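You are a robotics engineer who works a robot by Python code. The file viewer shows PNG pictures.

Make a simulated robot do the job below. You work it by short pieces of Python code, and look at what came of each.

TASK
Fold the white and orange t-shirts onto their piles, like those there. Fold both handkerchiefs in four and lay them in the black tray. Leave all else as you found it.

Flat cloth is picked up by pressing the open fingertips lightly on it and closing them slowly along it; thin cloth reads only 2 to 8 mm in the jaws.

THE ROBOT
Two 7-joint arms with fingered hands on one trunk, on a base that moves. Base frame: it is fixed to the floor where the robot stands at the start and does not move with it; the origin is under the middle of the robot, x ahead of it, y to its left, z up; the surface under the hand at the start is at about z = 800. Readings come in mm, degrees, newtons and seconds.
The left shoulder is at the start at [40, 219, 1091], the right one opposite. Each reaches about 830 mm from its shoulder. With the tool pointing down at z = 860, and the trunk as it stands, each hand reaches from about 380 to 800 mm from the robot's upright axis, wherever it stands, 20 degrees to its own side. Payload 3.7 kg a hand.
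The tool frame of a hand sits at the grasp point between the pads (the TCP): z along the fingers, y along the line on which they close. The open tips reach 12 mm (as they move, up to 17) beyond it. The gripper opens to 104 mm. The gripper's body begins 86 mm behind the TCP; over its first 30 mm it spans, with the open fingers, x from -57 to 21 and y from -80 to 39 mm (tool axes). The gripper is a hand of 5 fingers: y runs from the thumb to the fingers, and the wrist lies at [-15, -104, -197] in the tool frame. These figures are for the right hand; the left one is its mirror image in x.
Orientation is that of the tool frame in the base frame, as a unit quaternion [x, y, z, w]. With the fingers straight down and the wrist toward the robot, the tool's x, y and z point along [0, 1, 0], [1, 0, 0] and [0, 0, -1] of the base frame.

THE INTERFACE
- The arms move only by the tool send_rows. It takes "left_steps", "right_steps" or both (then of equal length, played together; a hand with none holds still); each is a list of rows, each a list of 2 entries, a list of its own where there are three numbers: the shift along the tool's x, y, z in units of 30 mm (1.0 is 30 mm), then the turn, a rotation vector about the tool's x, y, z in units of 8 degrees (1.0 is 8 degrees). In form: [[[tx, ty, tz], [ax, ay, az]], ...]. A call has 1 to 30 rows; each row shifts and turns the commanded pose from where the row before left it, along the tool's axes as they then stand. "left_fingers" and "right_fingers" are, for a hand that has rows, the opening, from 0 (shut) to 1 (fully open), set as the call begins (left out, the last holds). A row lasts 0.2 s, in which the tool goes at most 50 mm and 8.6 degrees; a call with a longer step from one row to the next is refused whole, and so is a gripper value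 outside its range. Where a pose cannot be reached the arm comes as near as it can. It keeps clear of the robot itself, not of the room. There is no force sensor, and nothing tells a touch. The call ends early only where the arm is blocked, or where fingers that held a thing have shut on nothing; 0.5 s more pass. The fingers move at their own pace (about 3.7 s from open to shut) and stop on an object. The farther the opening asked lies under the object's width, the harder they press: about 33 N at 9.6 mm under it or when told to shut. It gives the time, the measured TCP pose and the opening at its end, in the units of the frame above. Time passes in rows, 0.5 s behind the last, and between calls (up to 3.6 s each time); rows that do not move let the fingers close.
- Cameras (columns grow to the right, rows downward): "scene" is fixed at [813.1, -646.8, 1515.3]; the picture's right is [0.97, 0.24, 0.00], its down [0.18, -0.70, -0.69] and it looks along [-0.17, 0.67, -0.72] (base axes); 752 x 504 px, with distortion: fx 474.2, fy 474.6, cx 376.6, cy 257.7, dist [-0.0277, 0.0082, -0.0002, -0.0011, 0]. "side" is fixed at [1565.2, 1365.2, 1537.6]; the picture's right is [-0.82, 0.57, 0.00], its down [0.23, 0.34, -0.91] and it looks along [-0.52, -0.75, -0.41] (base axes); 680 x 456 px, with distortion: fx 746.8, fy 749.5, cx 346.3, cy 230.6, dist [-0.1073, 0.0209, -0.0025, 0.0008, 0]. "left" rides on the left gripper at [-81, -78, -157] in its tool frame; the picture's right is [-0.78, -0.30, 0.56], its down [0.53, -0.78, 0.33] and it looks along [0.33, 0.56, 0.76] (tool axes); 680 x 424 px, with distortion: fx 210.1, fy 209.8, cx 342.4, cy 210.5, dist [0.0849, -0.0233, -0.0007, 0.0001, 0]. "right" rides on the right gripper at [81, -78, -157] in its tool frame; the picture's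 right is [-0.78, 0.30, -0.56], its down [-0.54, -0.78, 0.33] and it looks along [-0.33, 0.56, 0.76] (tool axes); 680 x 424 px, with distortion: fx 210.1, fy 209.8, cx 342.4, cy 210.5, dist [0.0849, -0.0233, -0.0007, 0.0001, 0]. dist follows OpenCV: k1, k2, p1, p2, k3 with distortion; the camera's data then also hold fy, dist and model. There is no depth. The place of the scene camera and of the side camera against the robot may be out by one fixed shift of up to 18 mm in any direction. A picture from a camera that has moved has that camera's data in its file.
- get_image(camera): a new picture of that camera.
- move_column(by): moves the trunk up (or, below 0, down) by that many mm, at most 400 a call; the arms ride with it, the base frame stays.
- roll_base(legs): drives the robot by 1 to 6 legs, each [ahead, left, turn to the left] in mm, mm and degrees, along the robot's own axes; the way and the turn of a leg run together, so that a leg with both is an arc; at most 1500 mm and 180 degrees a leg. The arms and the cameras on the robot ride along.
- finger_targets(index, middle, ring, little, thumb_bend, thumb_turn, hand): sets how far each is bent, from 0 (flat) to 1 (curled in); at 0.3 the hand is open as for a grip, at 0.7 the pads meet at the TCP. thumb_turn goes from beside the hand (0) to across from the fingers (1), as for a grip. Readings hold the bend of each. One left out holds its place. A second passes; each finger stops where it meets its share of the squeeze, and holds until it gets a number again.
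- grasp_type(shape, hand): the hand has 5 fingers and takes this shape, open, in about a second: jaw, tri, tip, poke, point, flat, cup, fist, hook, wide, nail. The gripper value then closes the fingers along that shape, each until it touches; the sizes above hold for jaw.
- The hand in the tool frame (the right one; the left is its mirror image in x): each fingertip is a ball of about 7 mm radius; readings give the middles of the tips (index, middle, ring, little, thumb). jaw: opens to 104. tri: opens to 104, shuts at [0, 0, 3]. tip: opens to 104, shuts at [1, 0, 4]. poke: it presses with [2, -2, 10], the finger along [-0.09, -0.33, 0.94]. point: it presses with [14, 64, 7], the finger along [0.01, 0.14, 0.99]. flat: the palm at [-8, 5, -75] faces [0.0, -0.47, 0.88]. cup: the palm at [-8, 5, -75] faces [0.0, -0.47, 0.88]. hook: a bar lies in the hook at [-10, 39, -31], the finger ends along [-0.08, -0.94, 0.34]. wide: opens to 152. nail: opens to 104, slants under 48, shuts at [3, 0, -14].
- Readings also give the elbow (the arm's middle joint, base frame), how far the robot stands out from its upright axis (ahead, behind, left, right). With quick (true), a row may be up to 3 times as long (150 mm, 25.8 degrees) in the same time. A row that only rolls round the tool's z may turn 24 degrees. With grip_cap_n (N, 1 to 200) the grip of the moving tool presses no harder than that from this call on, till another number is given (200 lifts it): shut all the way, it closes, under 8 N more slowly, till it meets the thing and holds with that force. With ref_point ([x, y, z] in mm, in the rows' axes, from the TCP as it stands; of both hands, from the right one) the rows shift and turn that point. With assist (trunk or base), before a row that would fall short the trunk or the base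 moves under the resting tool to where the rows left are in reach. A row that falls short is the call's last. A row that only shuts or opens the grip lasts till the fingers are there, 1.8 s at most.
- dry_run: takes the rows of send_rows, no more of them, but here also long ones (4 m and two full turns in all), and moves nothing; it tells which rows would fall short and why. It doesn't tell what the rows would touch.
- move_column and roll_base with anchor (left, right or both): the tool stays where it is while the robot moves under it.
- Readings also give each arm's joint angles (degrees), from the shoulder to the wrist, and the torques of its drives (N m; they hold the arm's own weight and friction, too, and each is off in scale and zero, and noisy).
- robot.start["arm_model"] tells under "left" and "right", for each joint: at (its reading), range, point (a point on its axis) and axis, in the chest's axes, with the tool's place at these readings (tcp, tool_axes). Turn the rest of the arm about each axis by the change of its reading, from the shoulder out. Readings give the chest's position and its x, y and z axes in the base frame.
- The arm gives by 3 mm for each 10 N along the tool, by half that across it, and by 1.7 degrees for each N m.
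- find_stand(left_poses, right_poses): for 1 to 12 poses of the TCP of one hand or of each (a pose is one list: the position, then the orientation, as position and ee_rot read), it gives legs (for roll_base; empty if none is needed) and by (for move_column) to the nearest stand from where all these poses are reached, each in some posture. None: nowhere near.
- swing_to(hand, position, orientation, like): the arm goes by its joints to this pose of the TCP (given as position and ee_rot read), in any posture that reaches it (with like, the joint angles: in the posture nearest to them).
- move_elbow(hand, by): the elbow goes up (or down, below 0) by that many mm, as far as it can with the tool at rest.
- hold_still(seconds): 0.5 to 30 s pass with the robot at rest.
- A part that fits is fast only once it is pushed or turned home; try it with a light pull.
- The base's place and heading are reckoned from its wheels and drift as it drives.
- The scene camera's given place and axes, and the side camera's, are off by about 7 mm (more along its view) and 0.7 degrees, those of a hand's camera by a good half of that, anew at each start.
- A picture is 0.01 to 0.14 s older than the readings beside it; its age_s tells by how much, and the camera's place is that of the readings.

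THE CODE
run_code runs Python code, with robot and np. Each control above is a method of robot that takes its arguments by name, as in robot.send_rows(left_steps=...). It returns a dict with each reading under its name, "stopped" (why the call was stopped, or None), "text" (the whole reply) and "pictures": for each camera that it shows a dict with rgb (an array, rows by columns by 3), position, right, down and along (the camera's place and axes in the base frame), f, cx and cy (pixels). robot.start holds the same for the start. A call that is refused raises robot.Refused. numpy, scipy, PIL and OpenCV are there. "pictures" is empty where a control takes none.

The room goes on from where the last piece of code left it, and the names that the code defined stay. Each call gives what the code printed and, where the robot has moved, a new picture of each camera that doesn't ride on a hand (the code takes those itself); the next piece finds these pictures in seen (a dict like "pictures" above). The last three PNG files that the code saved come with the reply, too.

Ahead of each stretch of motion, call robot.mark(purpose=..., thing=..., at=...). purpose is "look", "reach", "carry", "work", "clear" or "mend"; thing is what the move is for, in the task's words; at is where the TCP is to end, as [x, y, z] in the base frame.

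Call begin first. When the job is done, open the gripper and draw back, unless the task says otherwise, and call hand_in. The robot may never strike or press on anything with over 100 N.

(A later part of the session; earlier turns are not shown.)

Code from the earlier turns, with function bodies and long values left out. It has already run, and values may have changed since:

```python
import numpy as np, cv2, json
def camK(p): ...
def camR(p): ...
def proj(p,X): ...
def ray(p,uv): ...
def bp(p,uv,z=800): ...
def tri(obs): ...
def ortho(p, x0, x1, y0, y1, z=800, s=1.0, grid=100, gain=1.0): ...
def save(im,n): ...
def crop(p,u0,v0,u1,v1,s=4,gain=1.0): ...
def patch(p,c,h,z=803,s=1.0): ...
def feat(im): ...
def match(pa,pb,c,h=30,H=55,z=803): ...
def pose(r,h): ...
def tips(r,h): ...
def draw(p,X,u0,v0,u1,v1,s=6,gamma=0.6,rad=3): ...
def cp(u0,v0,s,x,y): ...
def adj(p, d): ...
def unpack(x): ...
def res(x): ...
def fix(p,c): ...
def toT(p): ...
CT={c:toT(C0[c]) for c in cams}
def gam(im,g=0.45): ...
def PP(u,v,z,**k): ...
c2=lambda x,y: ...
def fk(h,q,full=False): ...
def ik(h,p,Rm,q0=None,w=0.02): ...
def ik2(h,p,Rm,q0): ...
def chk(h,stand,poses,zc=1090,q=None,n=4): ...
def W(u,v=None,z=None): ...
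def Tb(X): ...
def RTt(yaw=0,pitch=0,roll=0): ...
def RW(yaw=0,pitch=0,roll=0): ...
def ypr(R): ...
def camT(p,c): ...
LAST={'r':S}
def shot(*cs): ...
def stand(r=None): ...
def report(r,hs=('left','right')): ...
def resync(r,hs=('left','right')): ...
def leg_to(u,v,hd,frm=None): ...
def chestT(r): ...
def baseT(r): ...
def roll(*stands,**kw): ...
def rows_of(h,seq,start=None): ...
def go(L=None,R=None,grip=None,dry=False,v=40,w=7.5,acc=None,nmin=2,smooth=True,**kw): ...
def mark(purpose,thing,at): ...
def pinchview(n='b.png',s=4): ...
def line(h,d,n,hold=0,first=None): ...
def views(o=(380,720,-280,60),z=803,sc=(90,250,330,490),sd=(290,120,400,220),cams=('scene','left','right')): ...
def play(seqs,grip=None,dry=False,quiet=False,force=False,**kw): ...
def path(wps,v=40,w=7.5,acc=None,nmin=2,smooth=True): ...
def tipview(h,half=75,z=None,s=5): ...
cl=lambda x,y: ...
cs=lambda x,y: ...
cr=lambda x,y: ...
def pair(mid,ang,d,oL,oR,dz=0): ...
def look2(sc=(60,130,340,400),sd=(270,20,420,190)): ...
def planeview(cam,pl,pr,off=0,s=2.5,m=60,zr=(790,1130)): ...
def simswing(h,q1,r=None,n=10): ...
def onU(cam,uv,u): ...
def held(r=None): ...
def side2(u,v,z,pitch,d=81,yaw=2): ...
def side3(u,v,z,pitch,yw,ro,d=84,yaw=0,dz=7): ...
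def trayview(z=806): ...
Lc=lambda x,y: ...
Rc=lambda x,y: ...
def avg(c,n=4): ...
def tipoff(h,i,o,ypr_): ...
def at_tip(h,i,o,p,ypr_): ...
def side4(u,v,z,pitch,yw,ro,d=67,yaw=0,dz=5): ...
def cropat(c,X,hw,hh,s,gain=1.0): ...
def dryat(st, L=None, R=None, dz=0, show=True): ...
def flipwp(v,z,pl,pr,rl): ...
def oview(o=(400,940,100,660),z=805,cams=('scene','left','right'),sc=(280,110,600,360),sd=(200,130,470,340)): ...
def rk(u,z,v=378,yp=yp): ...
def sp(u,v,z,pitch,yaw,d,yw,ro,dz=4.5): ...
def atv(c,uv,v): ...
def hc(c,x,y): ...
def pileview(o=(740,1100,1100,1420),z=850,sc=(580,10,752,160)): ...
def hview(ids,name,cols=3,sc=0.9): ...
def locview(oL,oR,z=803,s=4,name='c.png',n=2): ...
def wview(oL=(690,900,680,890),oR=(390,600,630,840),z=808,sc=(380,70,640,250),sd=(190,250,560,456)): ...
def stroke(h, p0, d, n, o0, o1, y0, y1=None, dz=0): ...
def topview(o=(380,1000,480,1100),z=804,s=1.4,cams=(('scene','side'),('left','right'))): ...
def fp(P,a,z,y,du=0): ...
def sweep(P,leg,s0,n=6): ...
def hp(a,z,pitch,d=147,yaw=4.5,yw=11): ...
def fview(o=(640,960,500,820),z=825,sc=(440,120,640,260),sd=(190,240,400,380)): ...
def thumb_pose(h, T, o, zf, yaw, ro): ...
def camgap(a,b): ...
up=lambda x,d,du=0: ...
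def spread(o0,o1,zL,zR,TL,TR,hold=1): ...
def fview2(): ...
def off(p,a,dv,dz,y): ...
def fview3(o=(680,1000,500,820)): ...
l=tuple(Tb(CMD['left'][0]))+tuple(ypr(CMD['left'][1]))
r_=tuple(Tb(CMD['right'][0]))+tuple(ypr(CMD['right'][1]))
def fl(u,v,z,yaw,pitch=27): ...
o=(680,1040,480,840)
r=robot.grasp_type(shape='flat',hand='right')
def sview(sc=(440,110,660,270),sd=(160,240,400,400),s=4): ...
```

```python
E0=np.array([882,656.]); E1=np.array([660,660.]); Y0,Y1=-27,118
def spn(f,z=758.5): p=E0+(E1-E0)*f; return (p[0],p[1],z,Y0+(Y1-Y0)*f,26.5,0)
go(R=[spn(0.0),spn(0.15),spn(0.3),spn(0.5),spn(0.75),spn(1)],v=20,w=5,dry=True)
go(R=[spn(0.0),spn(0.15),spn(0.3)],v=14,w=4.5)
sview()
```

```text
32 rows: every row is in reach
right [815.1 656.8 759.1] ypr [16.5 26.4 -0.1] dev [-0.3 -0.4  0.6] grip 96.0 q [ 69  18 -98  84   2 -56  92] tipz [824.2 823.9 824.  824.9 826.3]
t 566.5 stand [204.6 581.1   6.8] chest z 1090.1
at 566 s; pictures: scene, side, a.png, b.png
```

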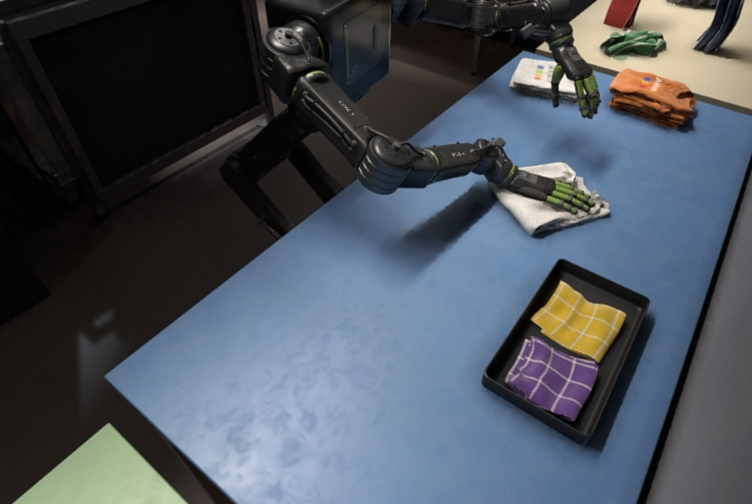

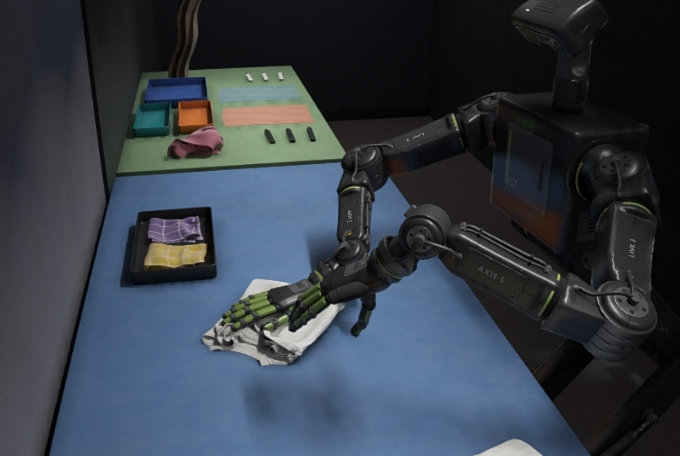

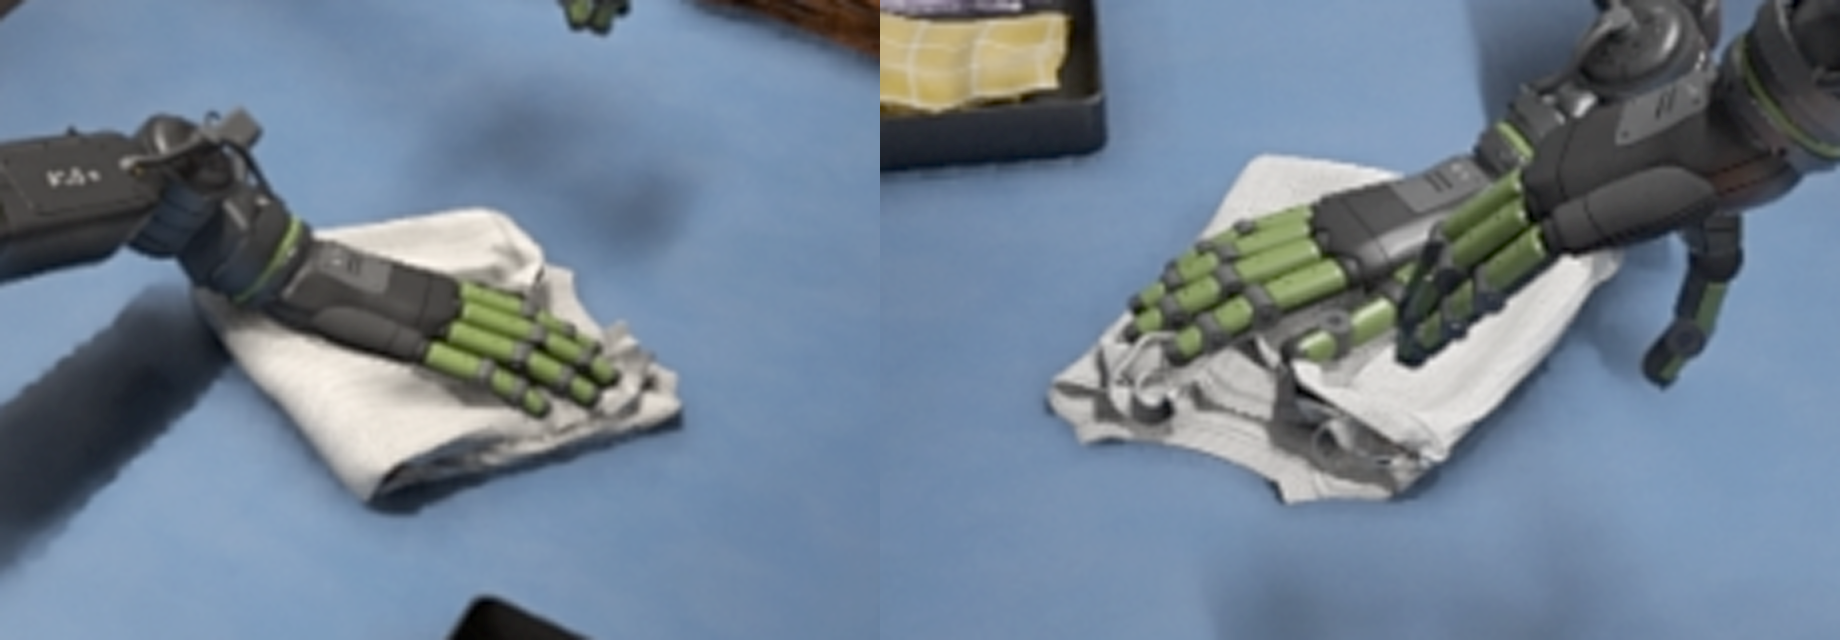

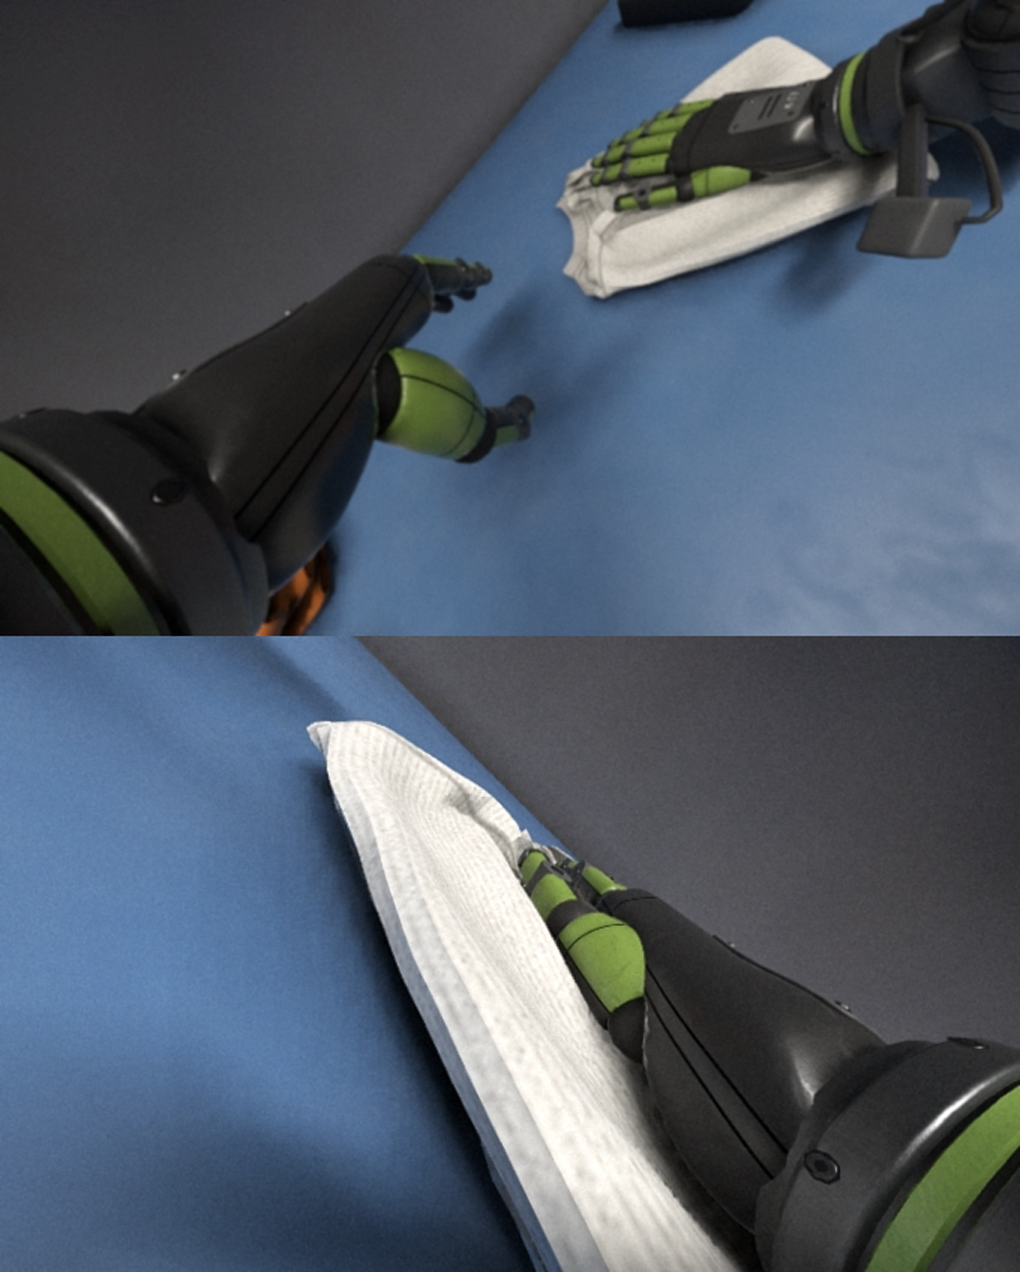

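```python
go(R=[spn(0.4,757),spn(0.6,757),spn(0.8,757),spn(1,757)],v=20,w=6)
sview(sc=(380,100,600,260),sd=(240,230,480,390))
o=(440,860,440,860)
save(np.hstack([ortho(CT[c],*o,z=815,s=1.45,grid=50) for c in ('scene','side','left')]),'c.png')
```

```text
right [660.2 659.8 758.2] ypr [117.9  26.8  -0.1] dev [ 0.2 -0.2  1.2] grip 96.0 q [  80   18 -115   61  -10   60   70] tipz [823.9 822.4 823.8 825.1 825.7]
t 570.8 stand [204.6 581.1   6.8] chest z 1090.1
at 571 s; pictures: scene, side, a.png, b.png, c.png
```

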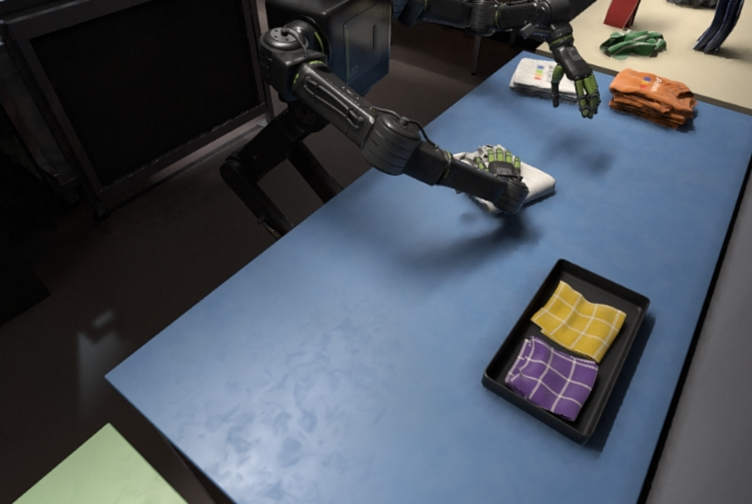

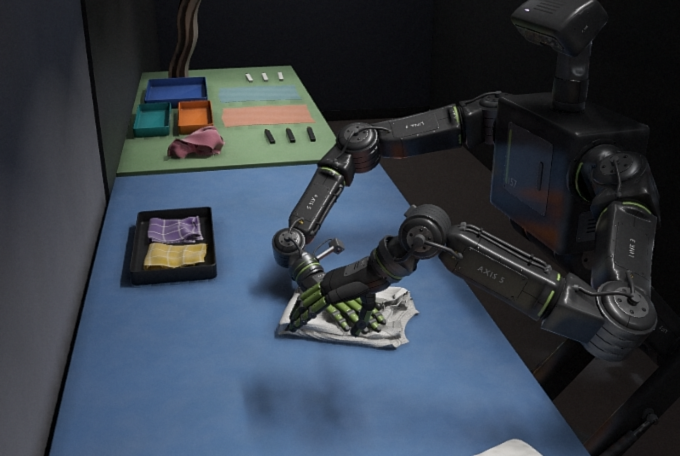

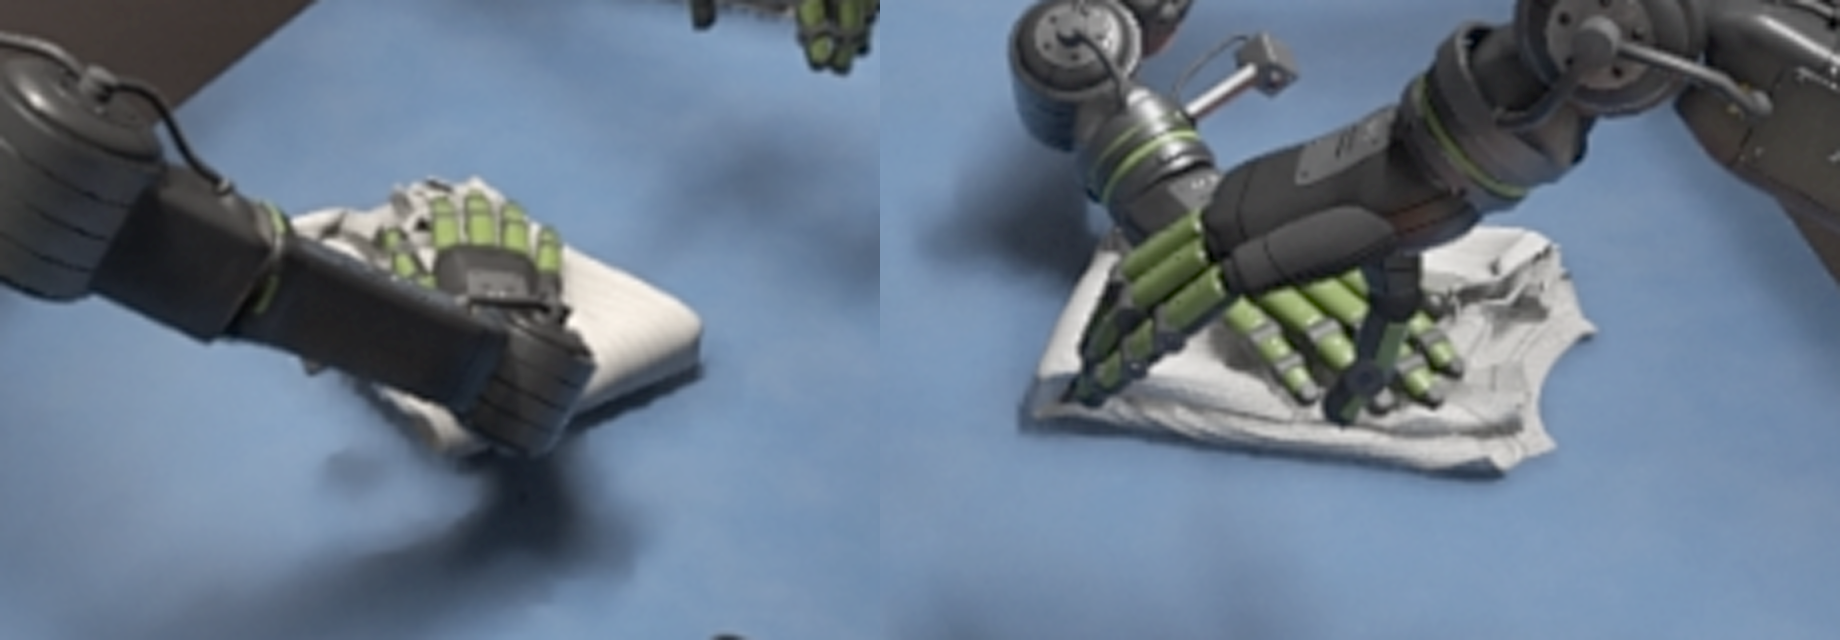

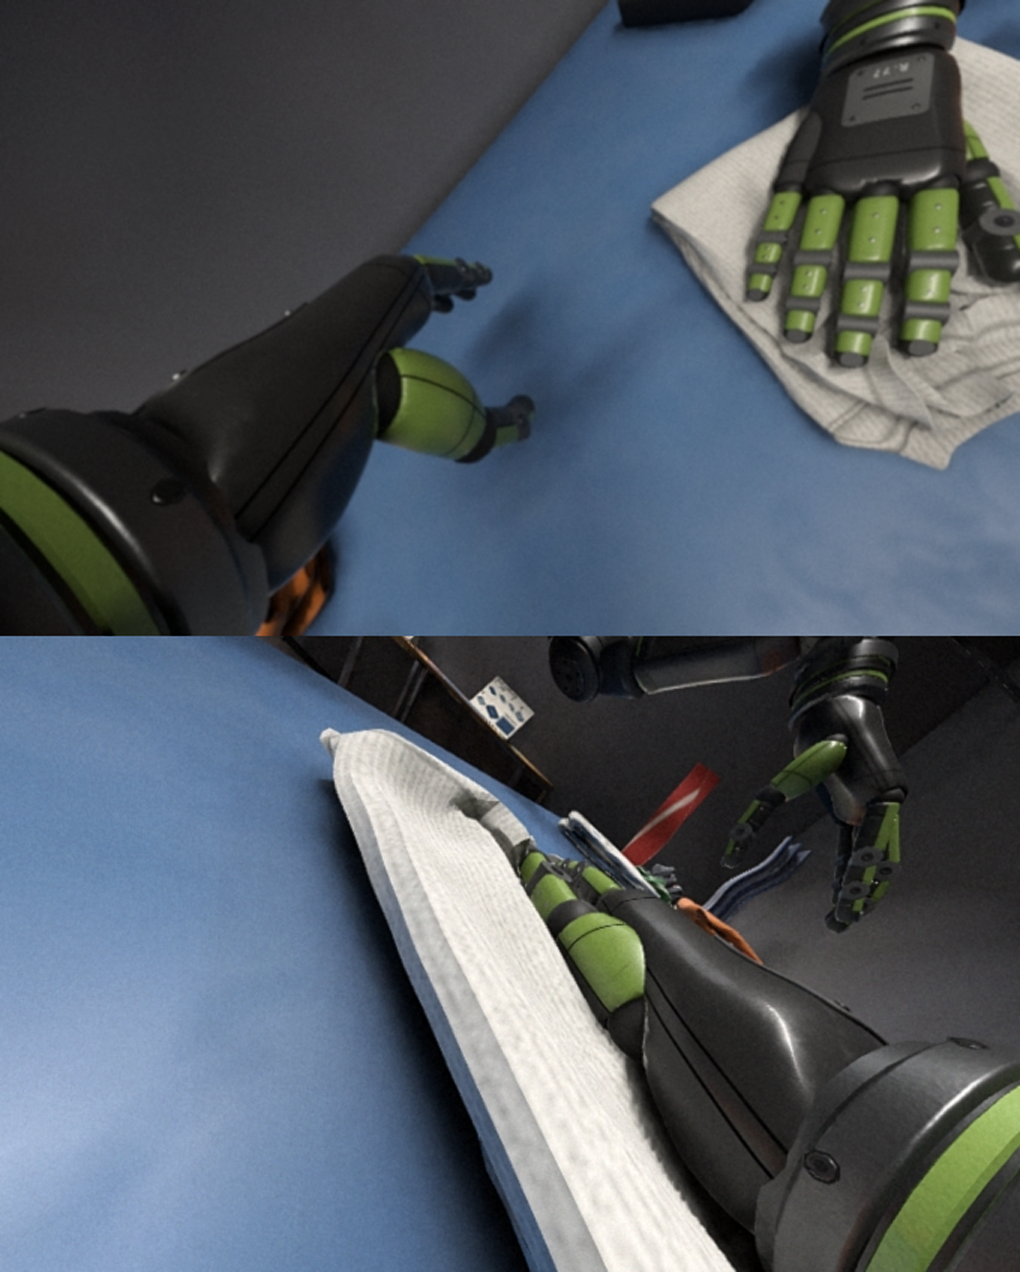

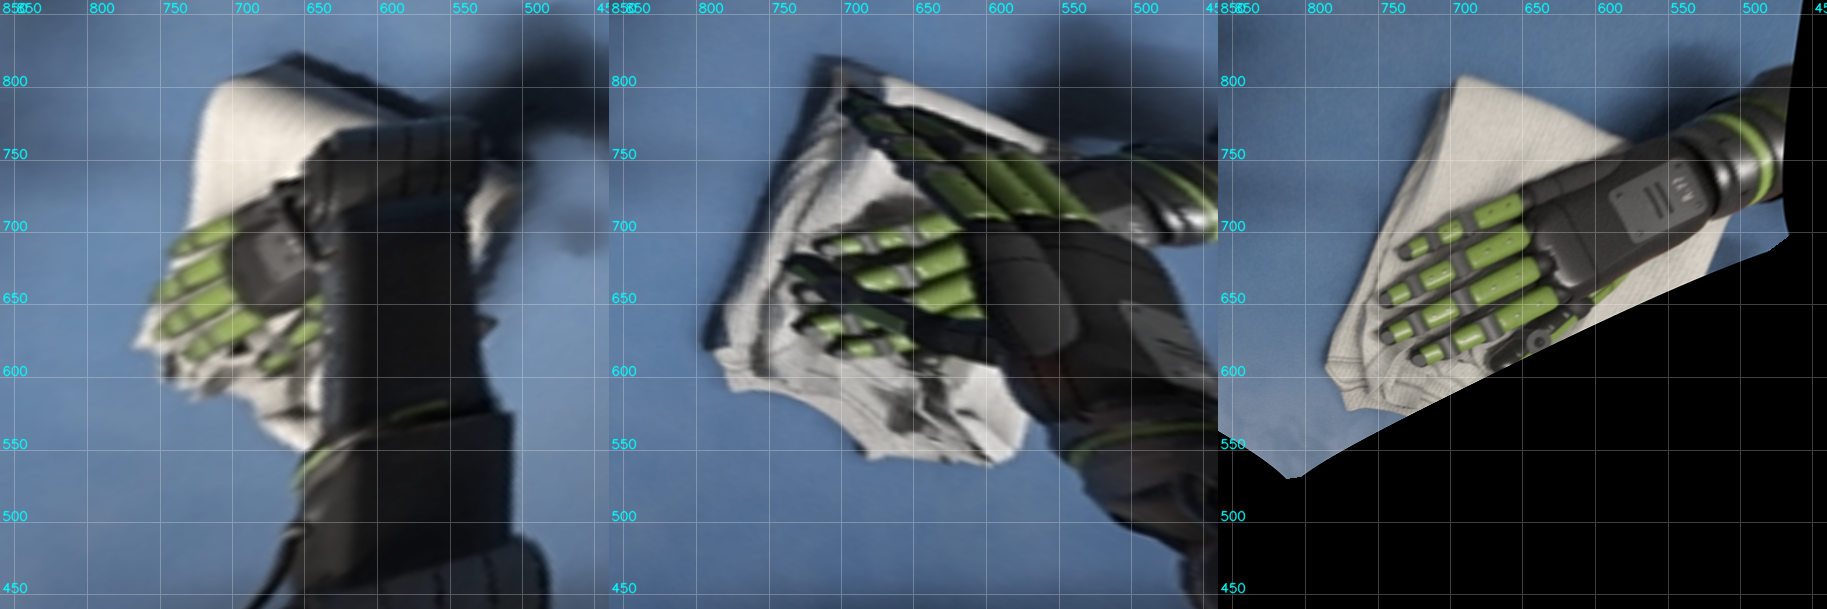

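```python
mark('reach','white t-shirt',(760,600,812))
Lp,Rp=sp(755,602,890,-2,-22,124,17,4)
print(np.round(Lp),np.round(Rp),camgap(Lp,Rp))
go(R=[(660,660,800,118,26,0),(672,630,860,90,20,0),(705,570,892,35,6,2),Rp],L=[(722,878,915,-20,5,-3),(730,860,915,-22,4,-3),(755,790,908,-30,1,-4),(775,710,898,-38,-2,-4)],v=40,w=7.5,grip={'left':44})
r=robot.grasp_type(shape='jaw',hand='right'); LAST['r']=r; resync(r,['right']); report(r)
for c in ('scene','side','left','right'): avg(c,2)
o=(520,860,460,820)
save(np.hstack([ortho(CT[c],*o,z=812,s=2.5,grid=50) for c in ('scene','side')]),'a.png')
save(np.hstack([ortho(CT[c],*o,z=812,s=2.5,grid=50) for c in ('left','right')]),'c.png')
save(gam(cv2.resize(np.vstack([CT['left']['rgb'],CT['right']['rgb']]),None,fx=1.7,fy=1.7,interpolation=cv2.INTER_CUBIC),1.3),'b.png')
```

```text
[778. 659. 888. -39.  -2.  -4.] [732. 545. 892.  -5.  -2.   4.] 33.0
left [776.2 709.7 897.9] ypr [-38.   -1.9  -4. ] dev [ 1.2 -0.3 -0.1] grip 43.8 q [ 70  23 -55  78  69 -76   2] tipz [892.9 892.7 895.1 905.7 895.6]
right [731.7 544.  892.4] ypr [-5.2 -2.1  4.2] dev [-0.  -0.5  0.1] grip 96.0 q [ 118   27 -125  107   70  -60  101] tipz [914.5 906.1 910.  922.1 939.8]
t 576.2 stand [204.6 581.1   6.8] chest z 1090.7
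left [776.1 709.8 897.9] ypr [-38.   -1.9  -4. ] dev [ 1.1 -0.2 -0.1] grip 43.8 q [ 70  23 -55  78  69 -76   2] tipz [892.9 892.7 895.1 905.7 895.6]
right [731.6 544.1 892.2] ypr [-5.2 -2.1  4.2] dev [0. 0. 0.] grip 97.4 q [ 118   27 -125  107   70  -60  101] tipz [887.8 884.9 887.9 907.2 890.9]
t 577.1 stand [204.6 581.1   6.8] chest z 1090.7
at 577 s; pictures: scene, side, a.png, c.png, b.png
```

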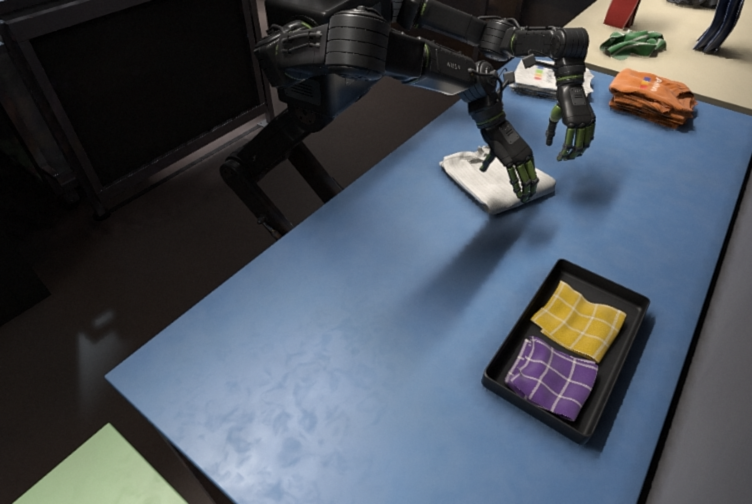

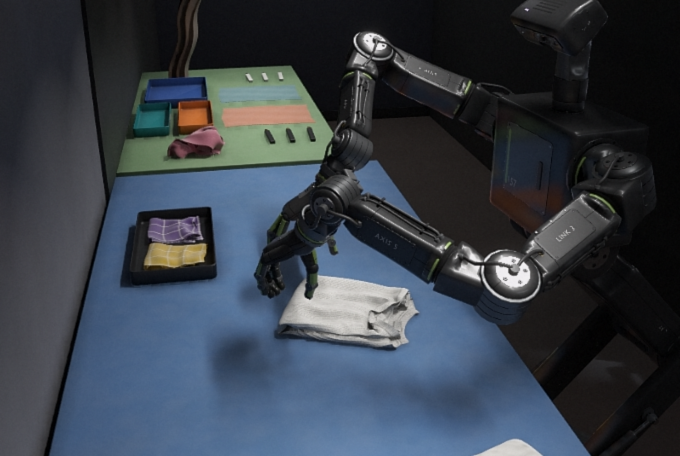

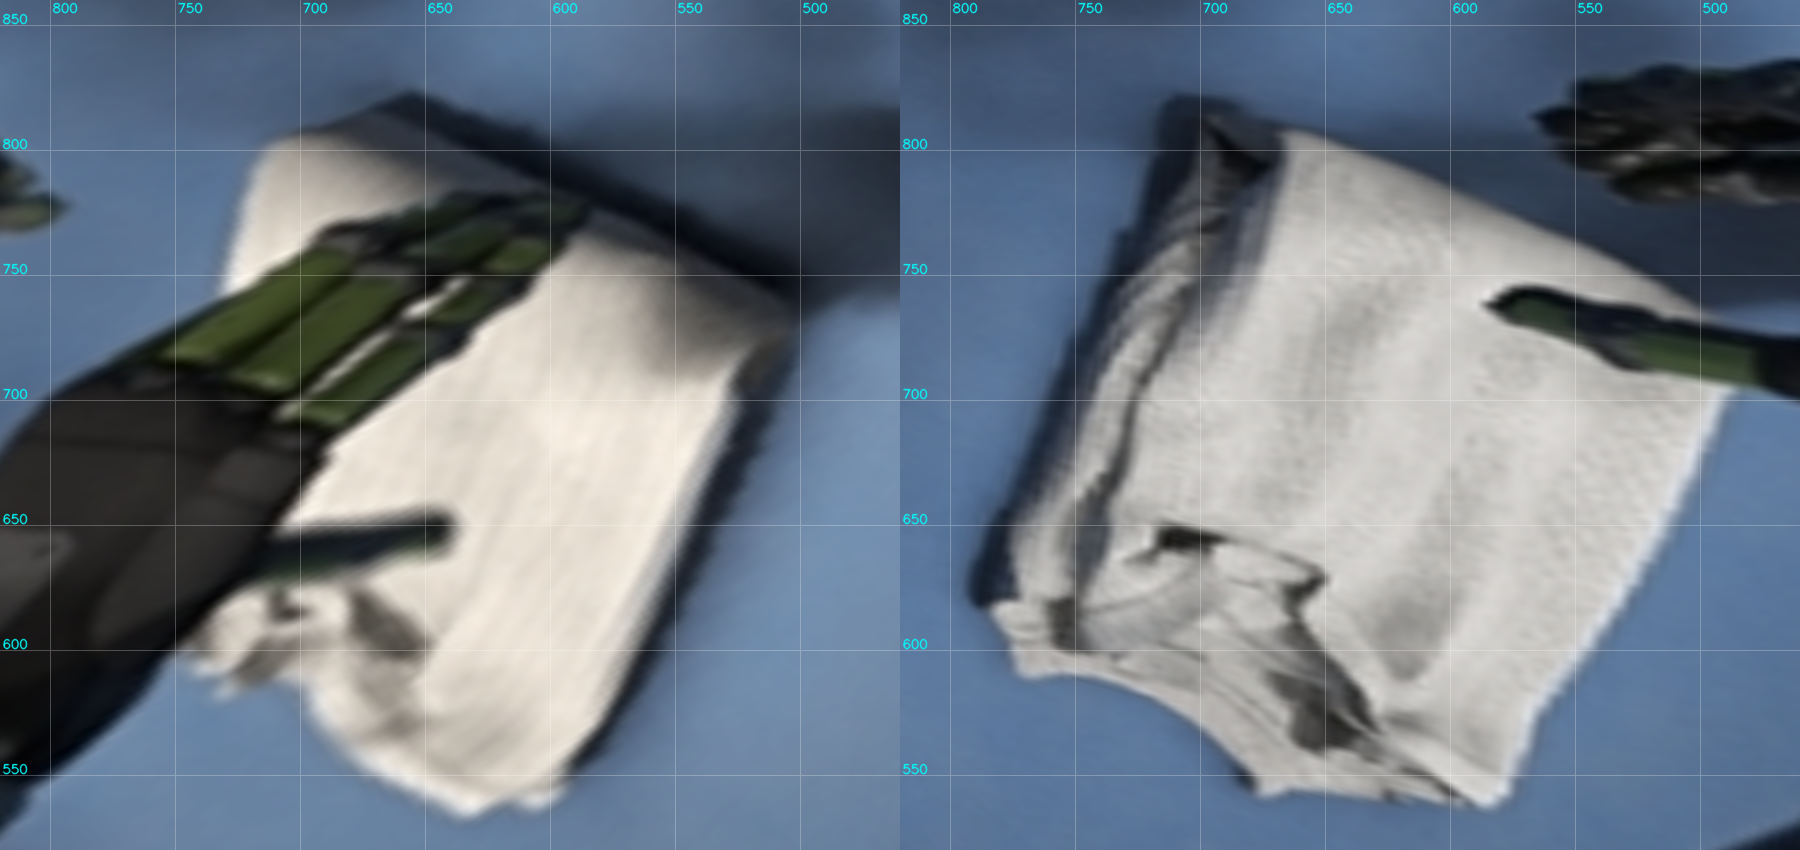

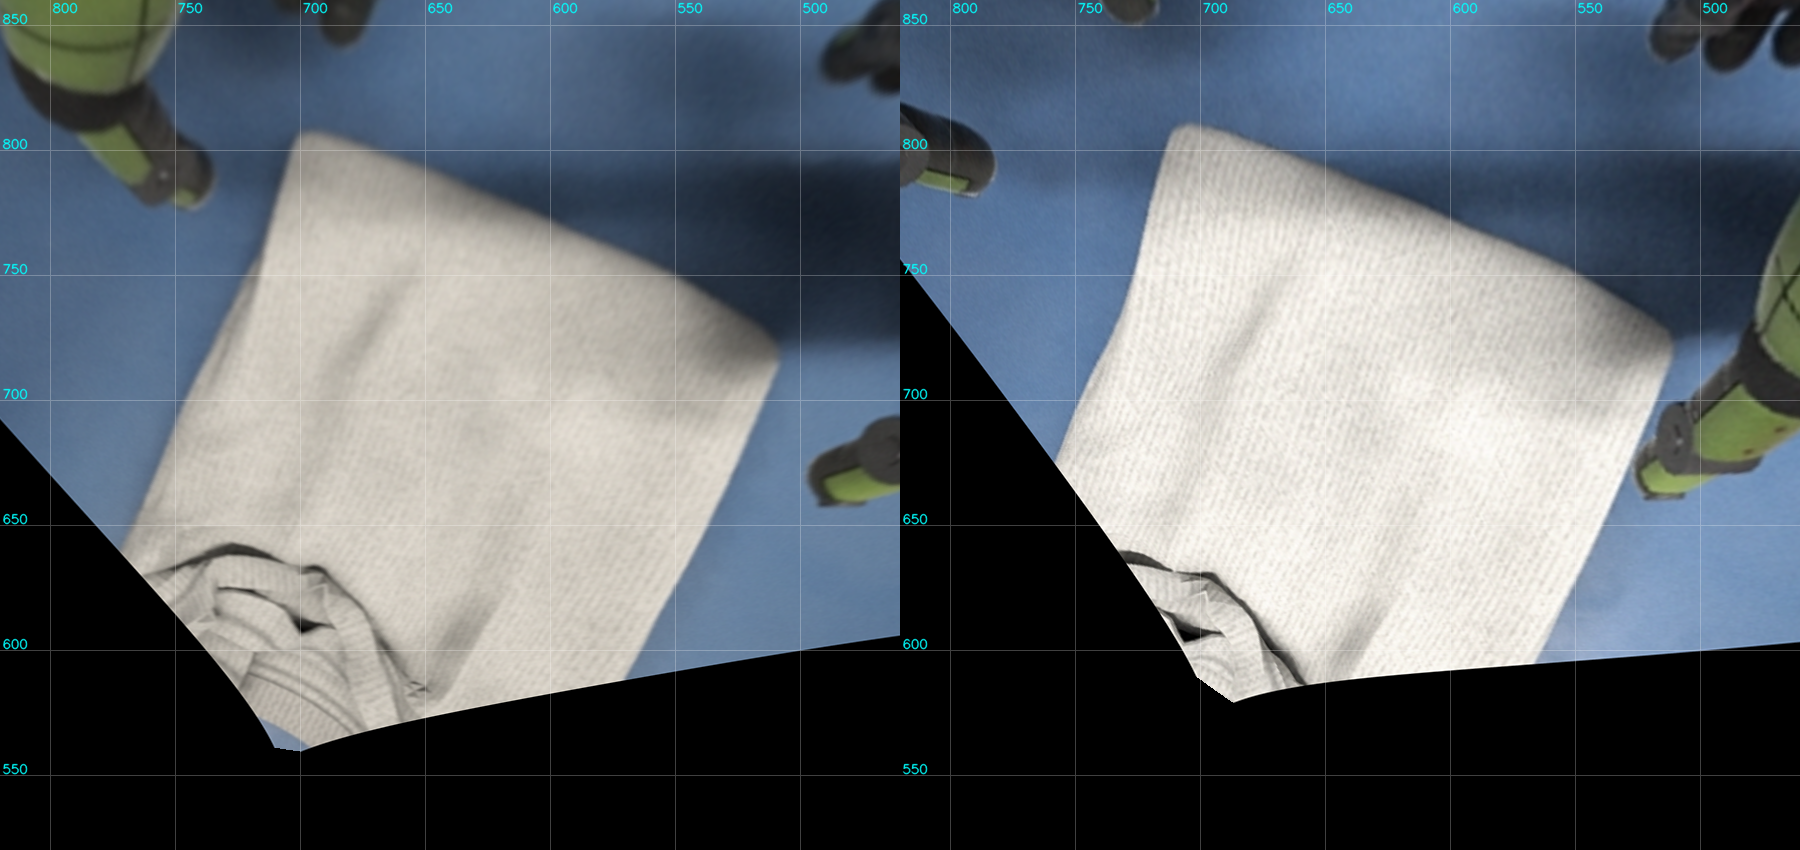

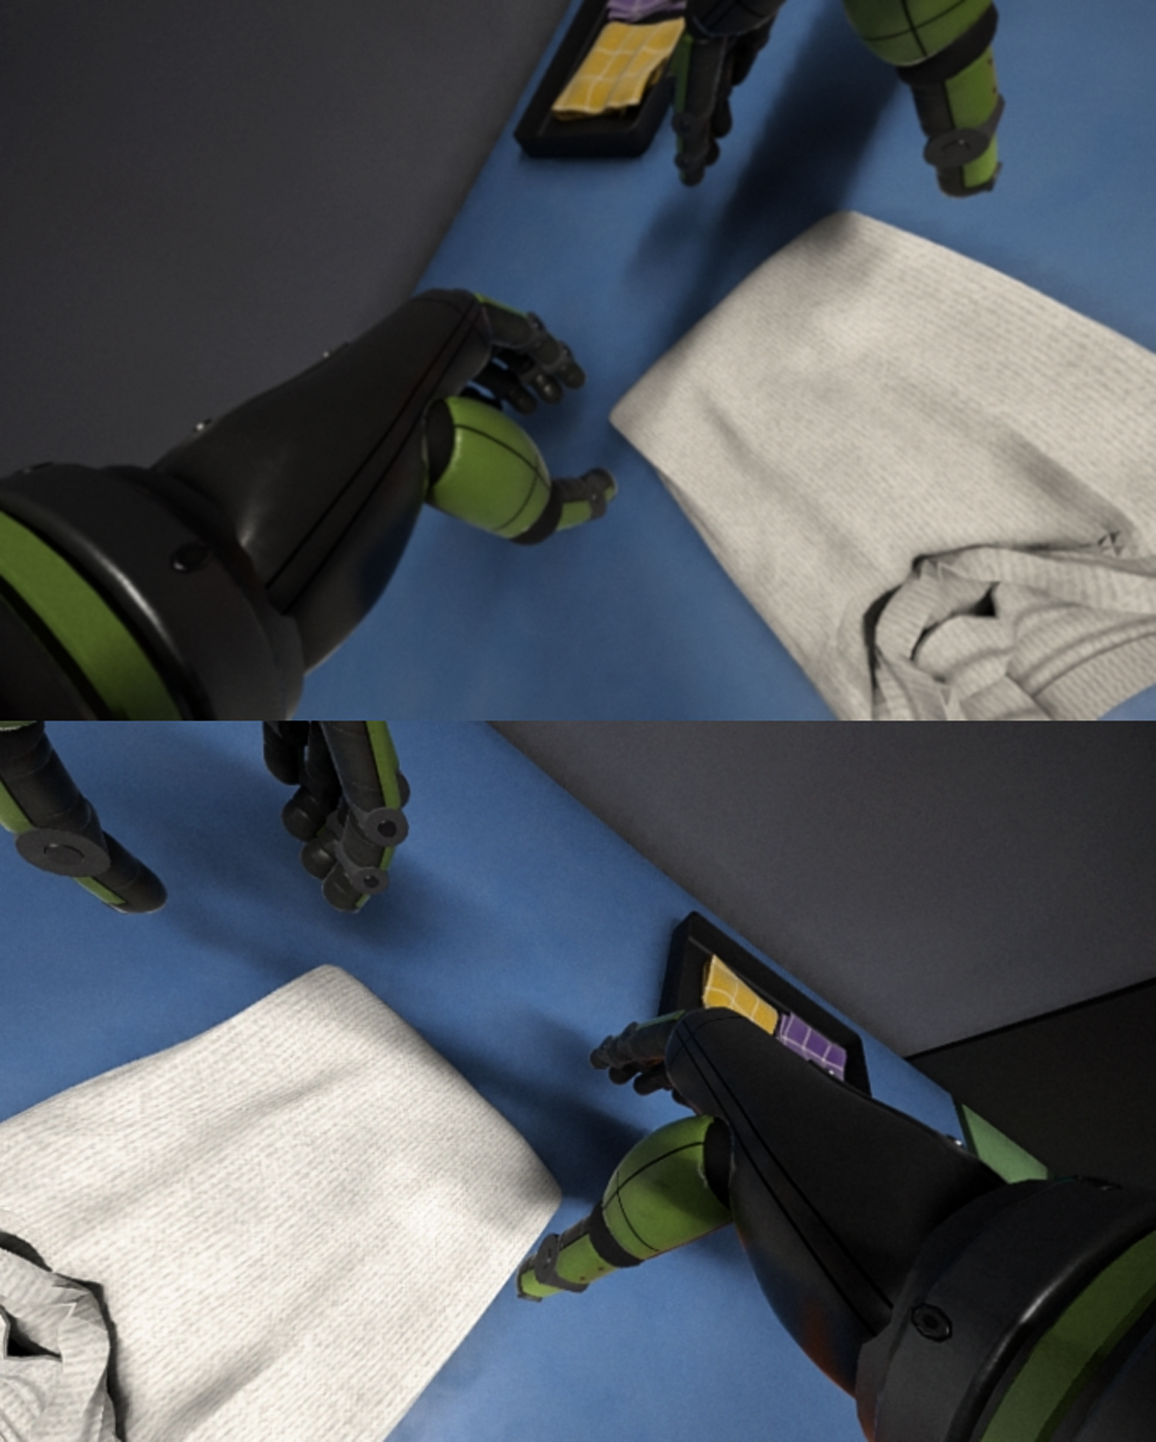

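```python
PY=-24; C0=np.array([754.5,610.5]); dirv=lambda y:np.array([np.cos(np.radians(y)),np.sin(np.radians(y))])
def pk(a,z,pitch=-5,d=136): c=C0+a*dirv(PY); return sp(c[0],c[1],z,pitch,PY,d,13,4)
print(np.round(pk(0,811.3)),camgap(*pk(0,811.3)))
wp=[pk(3,870),pk(3,850)]
go(L=[w[0] for w in wp],R=[w[1] for w in wp],v=7,w=2,grip=44)
locview((690,900,570,780),(640,850,450,660),z=812)
for h in ('left','right'): print(h,np.array([Tb(t) for t in tips(LAST['r'],h)]).round(1).tolist())
```

```text
[[782. 673. 809. -37.  -5.  -4.]
 [727. 548. 814. -11.  -5.   4.]] 28.8
left [785.2 671.1 848.2] ypr [-37.   -4.9  -4. ] dev [ 0.3 -0.3  0.5] grip 43.8 q [ 68  16 -59  71  64 -73   3] tipz [841.6 841.4 843.8 854.3 847.6]
right [730.  546.7 851.9] ypr [-11.1  -5.    4.1] dev [ 0.4 -0.5 -0.4] grip 44.7 q [ 112   24 -126  104   68  -61  107] tipz [845.8 844.9 847.3 858.3 851.8]
t 580.4 stand [204.6 581.1   6.8] chest z 1090.7
left [[804.6, 648.8, 841.6], [815.0, 661.8, 841.4], [826.0, 675.2, 843.8], [836.3, 686.2, 854.3], [760.1, 689.9, 847.6]]
right [[758.9, 547.8, 845.8], [756.4, 530.1, 844.9], [753.7, 515.0, 847.3], [752.8, 498.6, 858.3], [700.7, 553.3, 851.8]]
at 580 s; pictures: scene, side, c.png, b.png
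```

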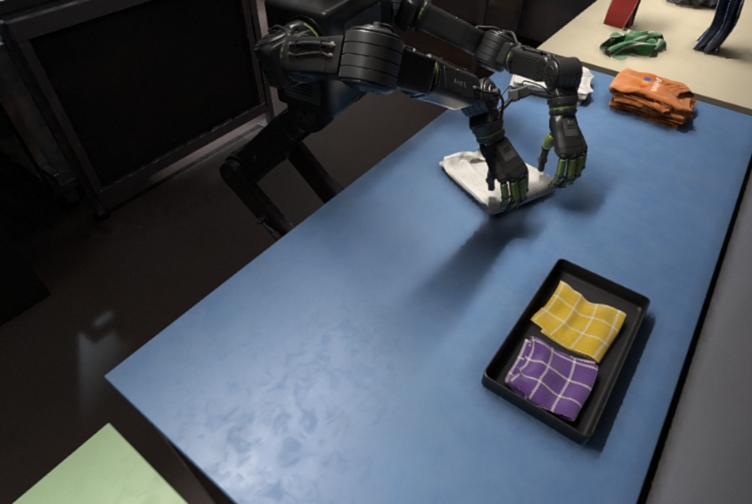

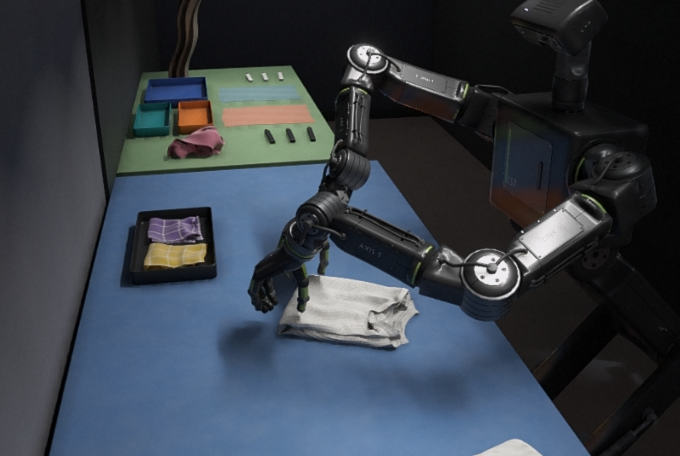

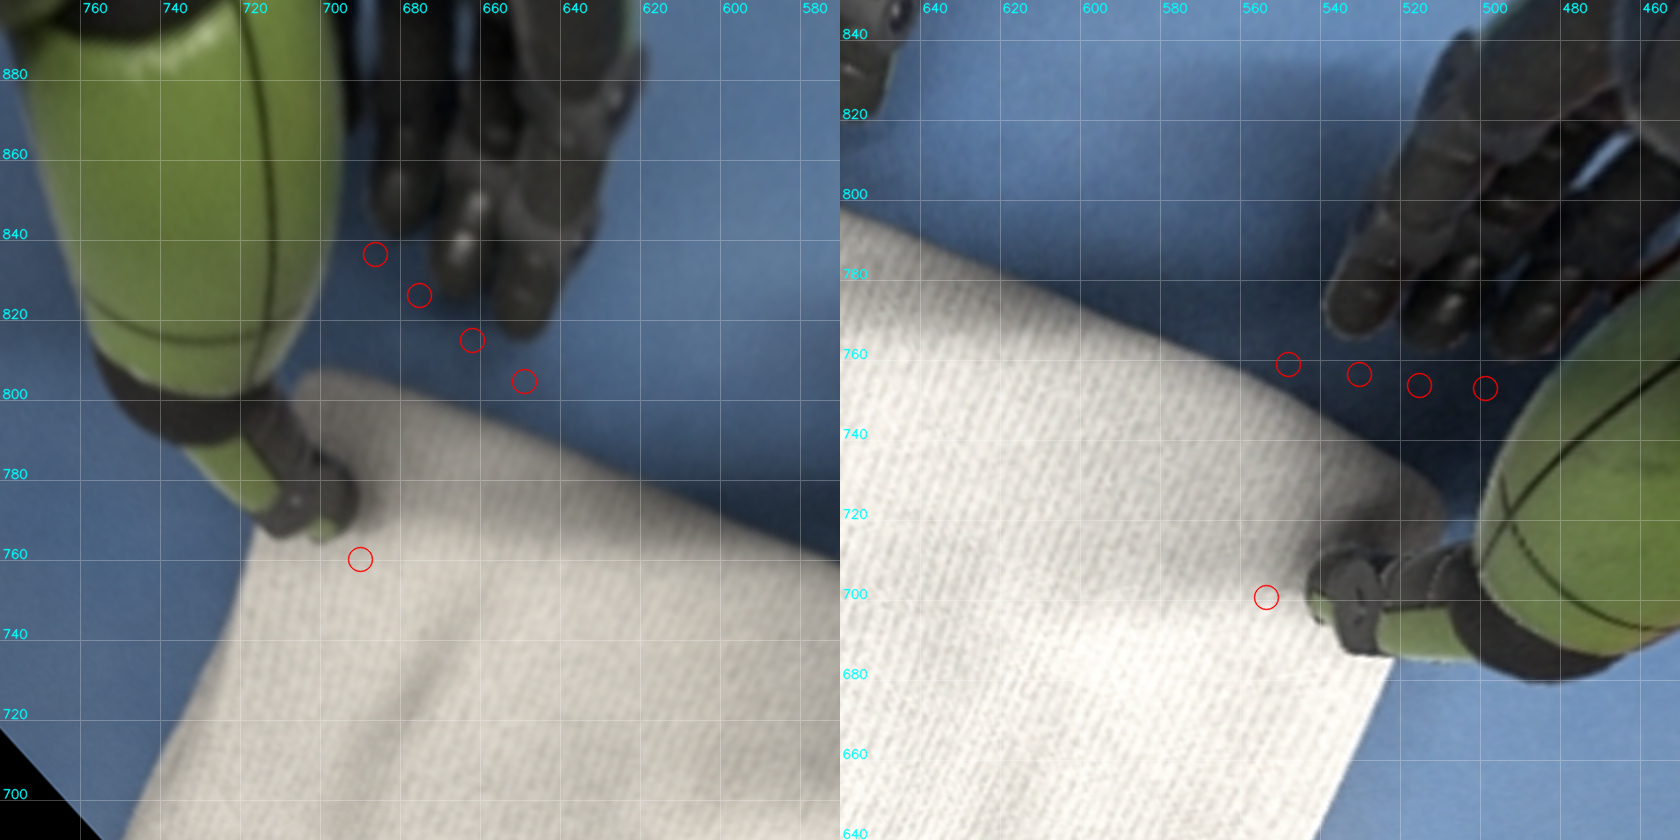

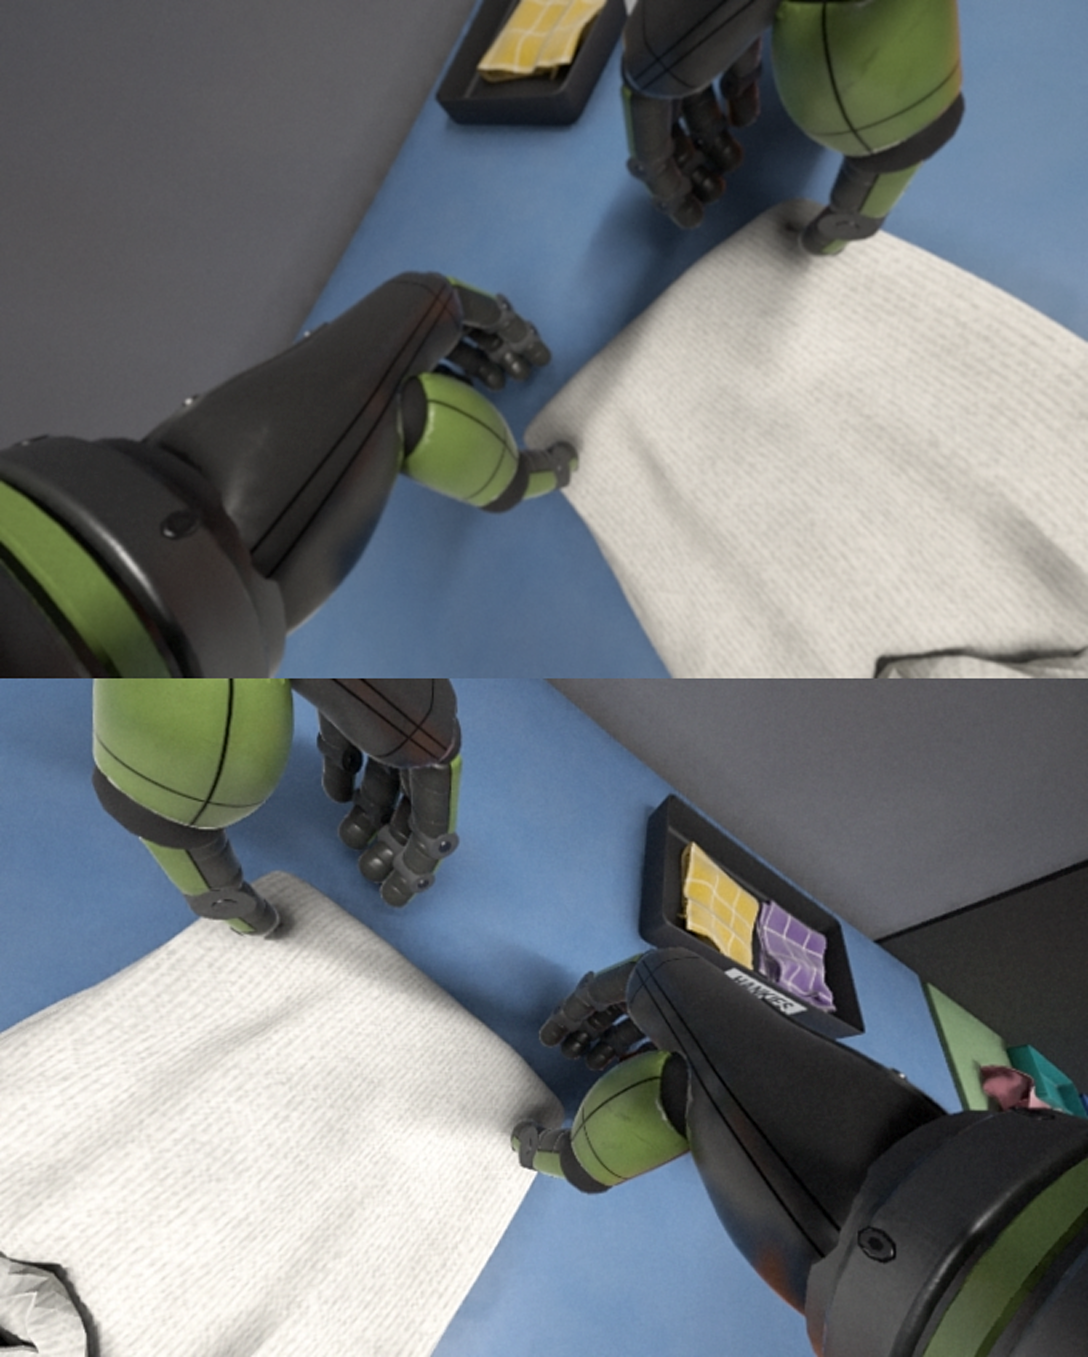

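```python
wp=[pk(2,828),pk(2,811.3)]
go(L=[w[0] for w in wp],R=[w[1] for w in wp],v=11,w=2)
mark('carry','white t-shirt',(690,640,1060))
d=tuple(-11*dirv(PY))+(0,)
play({'left':line('left',d,8,hold=3),'right':line('right',d,8,hold=3)},grip=0)
held()
wp=[pk(-14,850,-3),pk(-22,880,0)]
go(L=[w[0] for w in wp],R=[w[1] for w in wp],v=20,w=3)
held()
sview(sc=(400,100,620,260),sd=(220,230,460,390))
```

```text
left [784.7 671.3 812.9] ypr [-37.   -4.8  -3.9] dev [ 0.7 -0.5  3.8] grip 44.1 q [ 65  16 -60  70  62 -69   2] tipz [806.4 806.2 808.6 819.2 812.2]
right [729.2 547.7 817.2] ypr [-11.1  -5.    4.3] dev [0.6 0.1 3.6] grip 45.2 q [ 106   25 -124  103   63  -62  109] tipz [811.1 810.2 812.5 823.5 817.1]
t 581.9 stand [204.6 581.1   6.7] chest z 1090.6
left [774.9 674.8 813.6] ypr [-37.1  -4.7  -3.8] dev [ 0.9 -1.5  4.5] grip 0.0 q [ 64  18 -60  73  62 -70   3] tipz [811.2 807.8 810.4 822.6 812.9]
right [719.  552.7 817.7] ypr [-11.1  -5.    4.2] dev [0.4 0.6 4.1] grip 0.9 q [ 106   24 -124  105   62  -63  111] tipz [814.9 814.  816.  826.2 817.5]
t 584.5 stand [204.5 581.1   6.8] chest z 1090.3
left [[-6.1, 0.0, 2.8], [10.2, 1.5, 5.0], [-0.0, -17.2, 2.1]]
right [[6.5, -1.6, 3.4], [-10.9, 0.1, 2.9], [1.0, -18.8, 1.9]]
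left [762.4 681.  878.4] ypr [-37.   -0.2  -3.9] dev [ 0.3 -0.6  0.7] grip 0.0 q [ 67  23 -57  84  64 -72   8] tipz [875.1 872.8 875.3 887.5 876.4]
right [707.2 557.4 882.2] ypr [-11.2   0.2   4. ] dev [ 0.5  0.1 -0. ] grip 0.0 q [ 114   24 -121  112   64  -70  114] tipz [879.1 877.1 880.5 891.1 879.1]
t 586.3 stand [204.6 581.1   6.8] chest z 1090.5
left [[-5.8, 1.4, 3.7], [12.2, 1.4, 4.8], [0.5, -17.5, 2.0]]
right [[5.2, -0.7, 3.5], [-10.5, -0.0, 4.4], [0.3, -18.0, 3.1]]
at 587 s; pictures: scene, side, a.png, b.png
```

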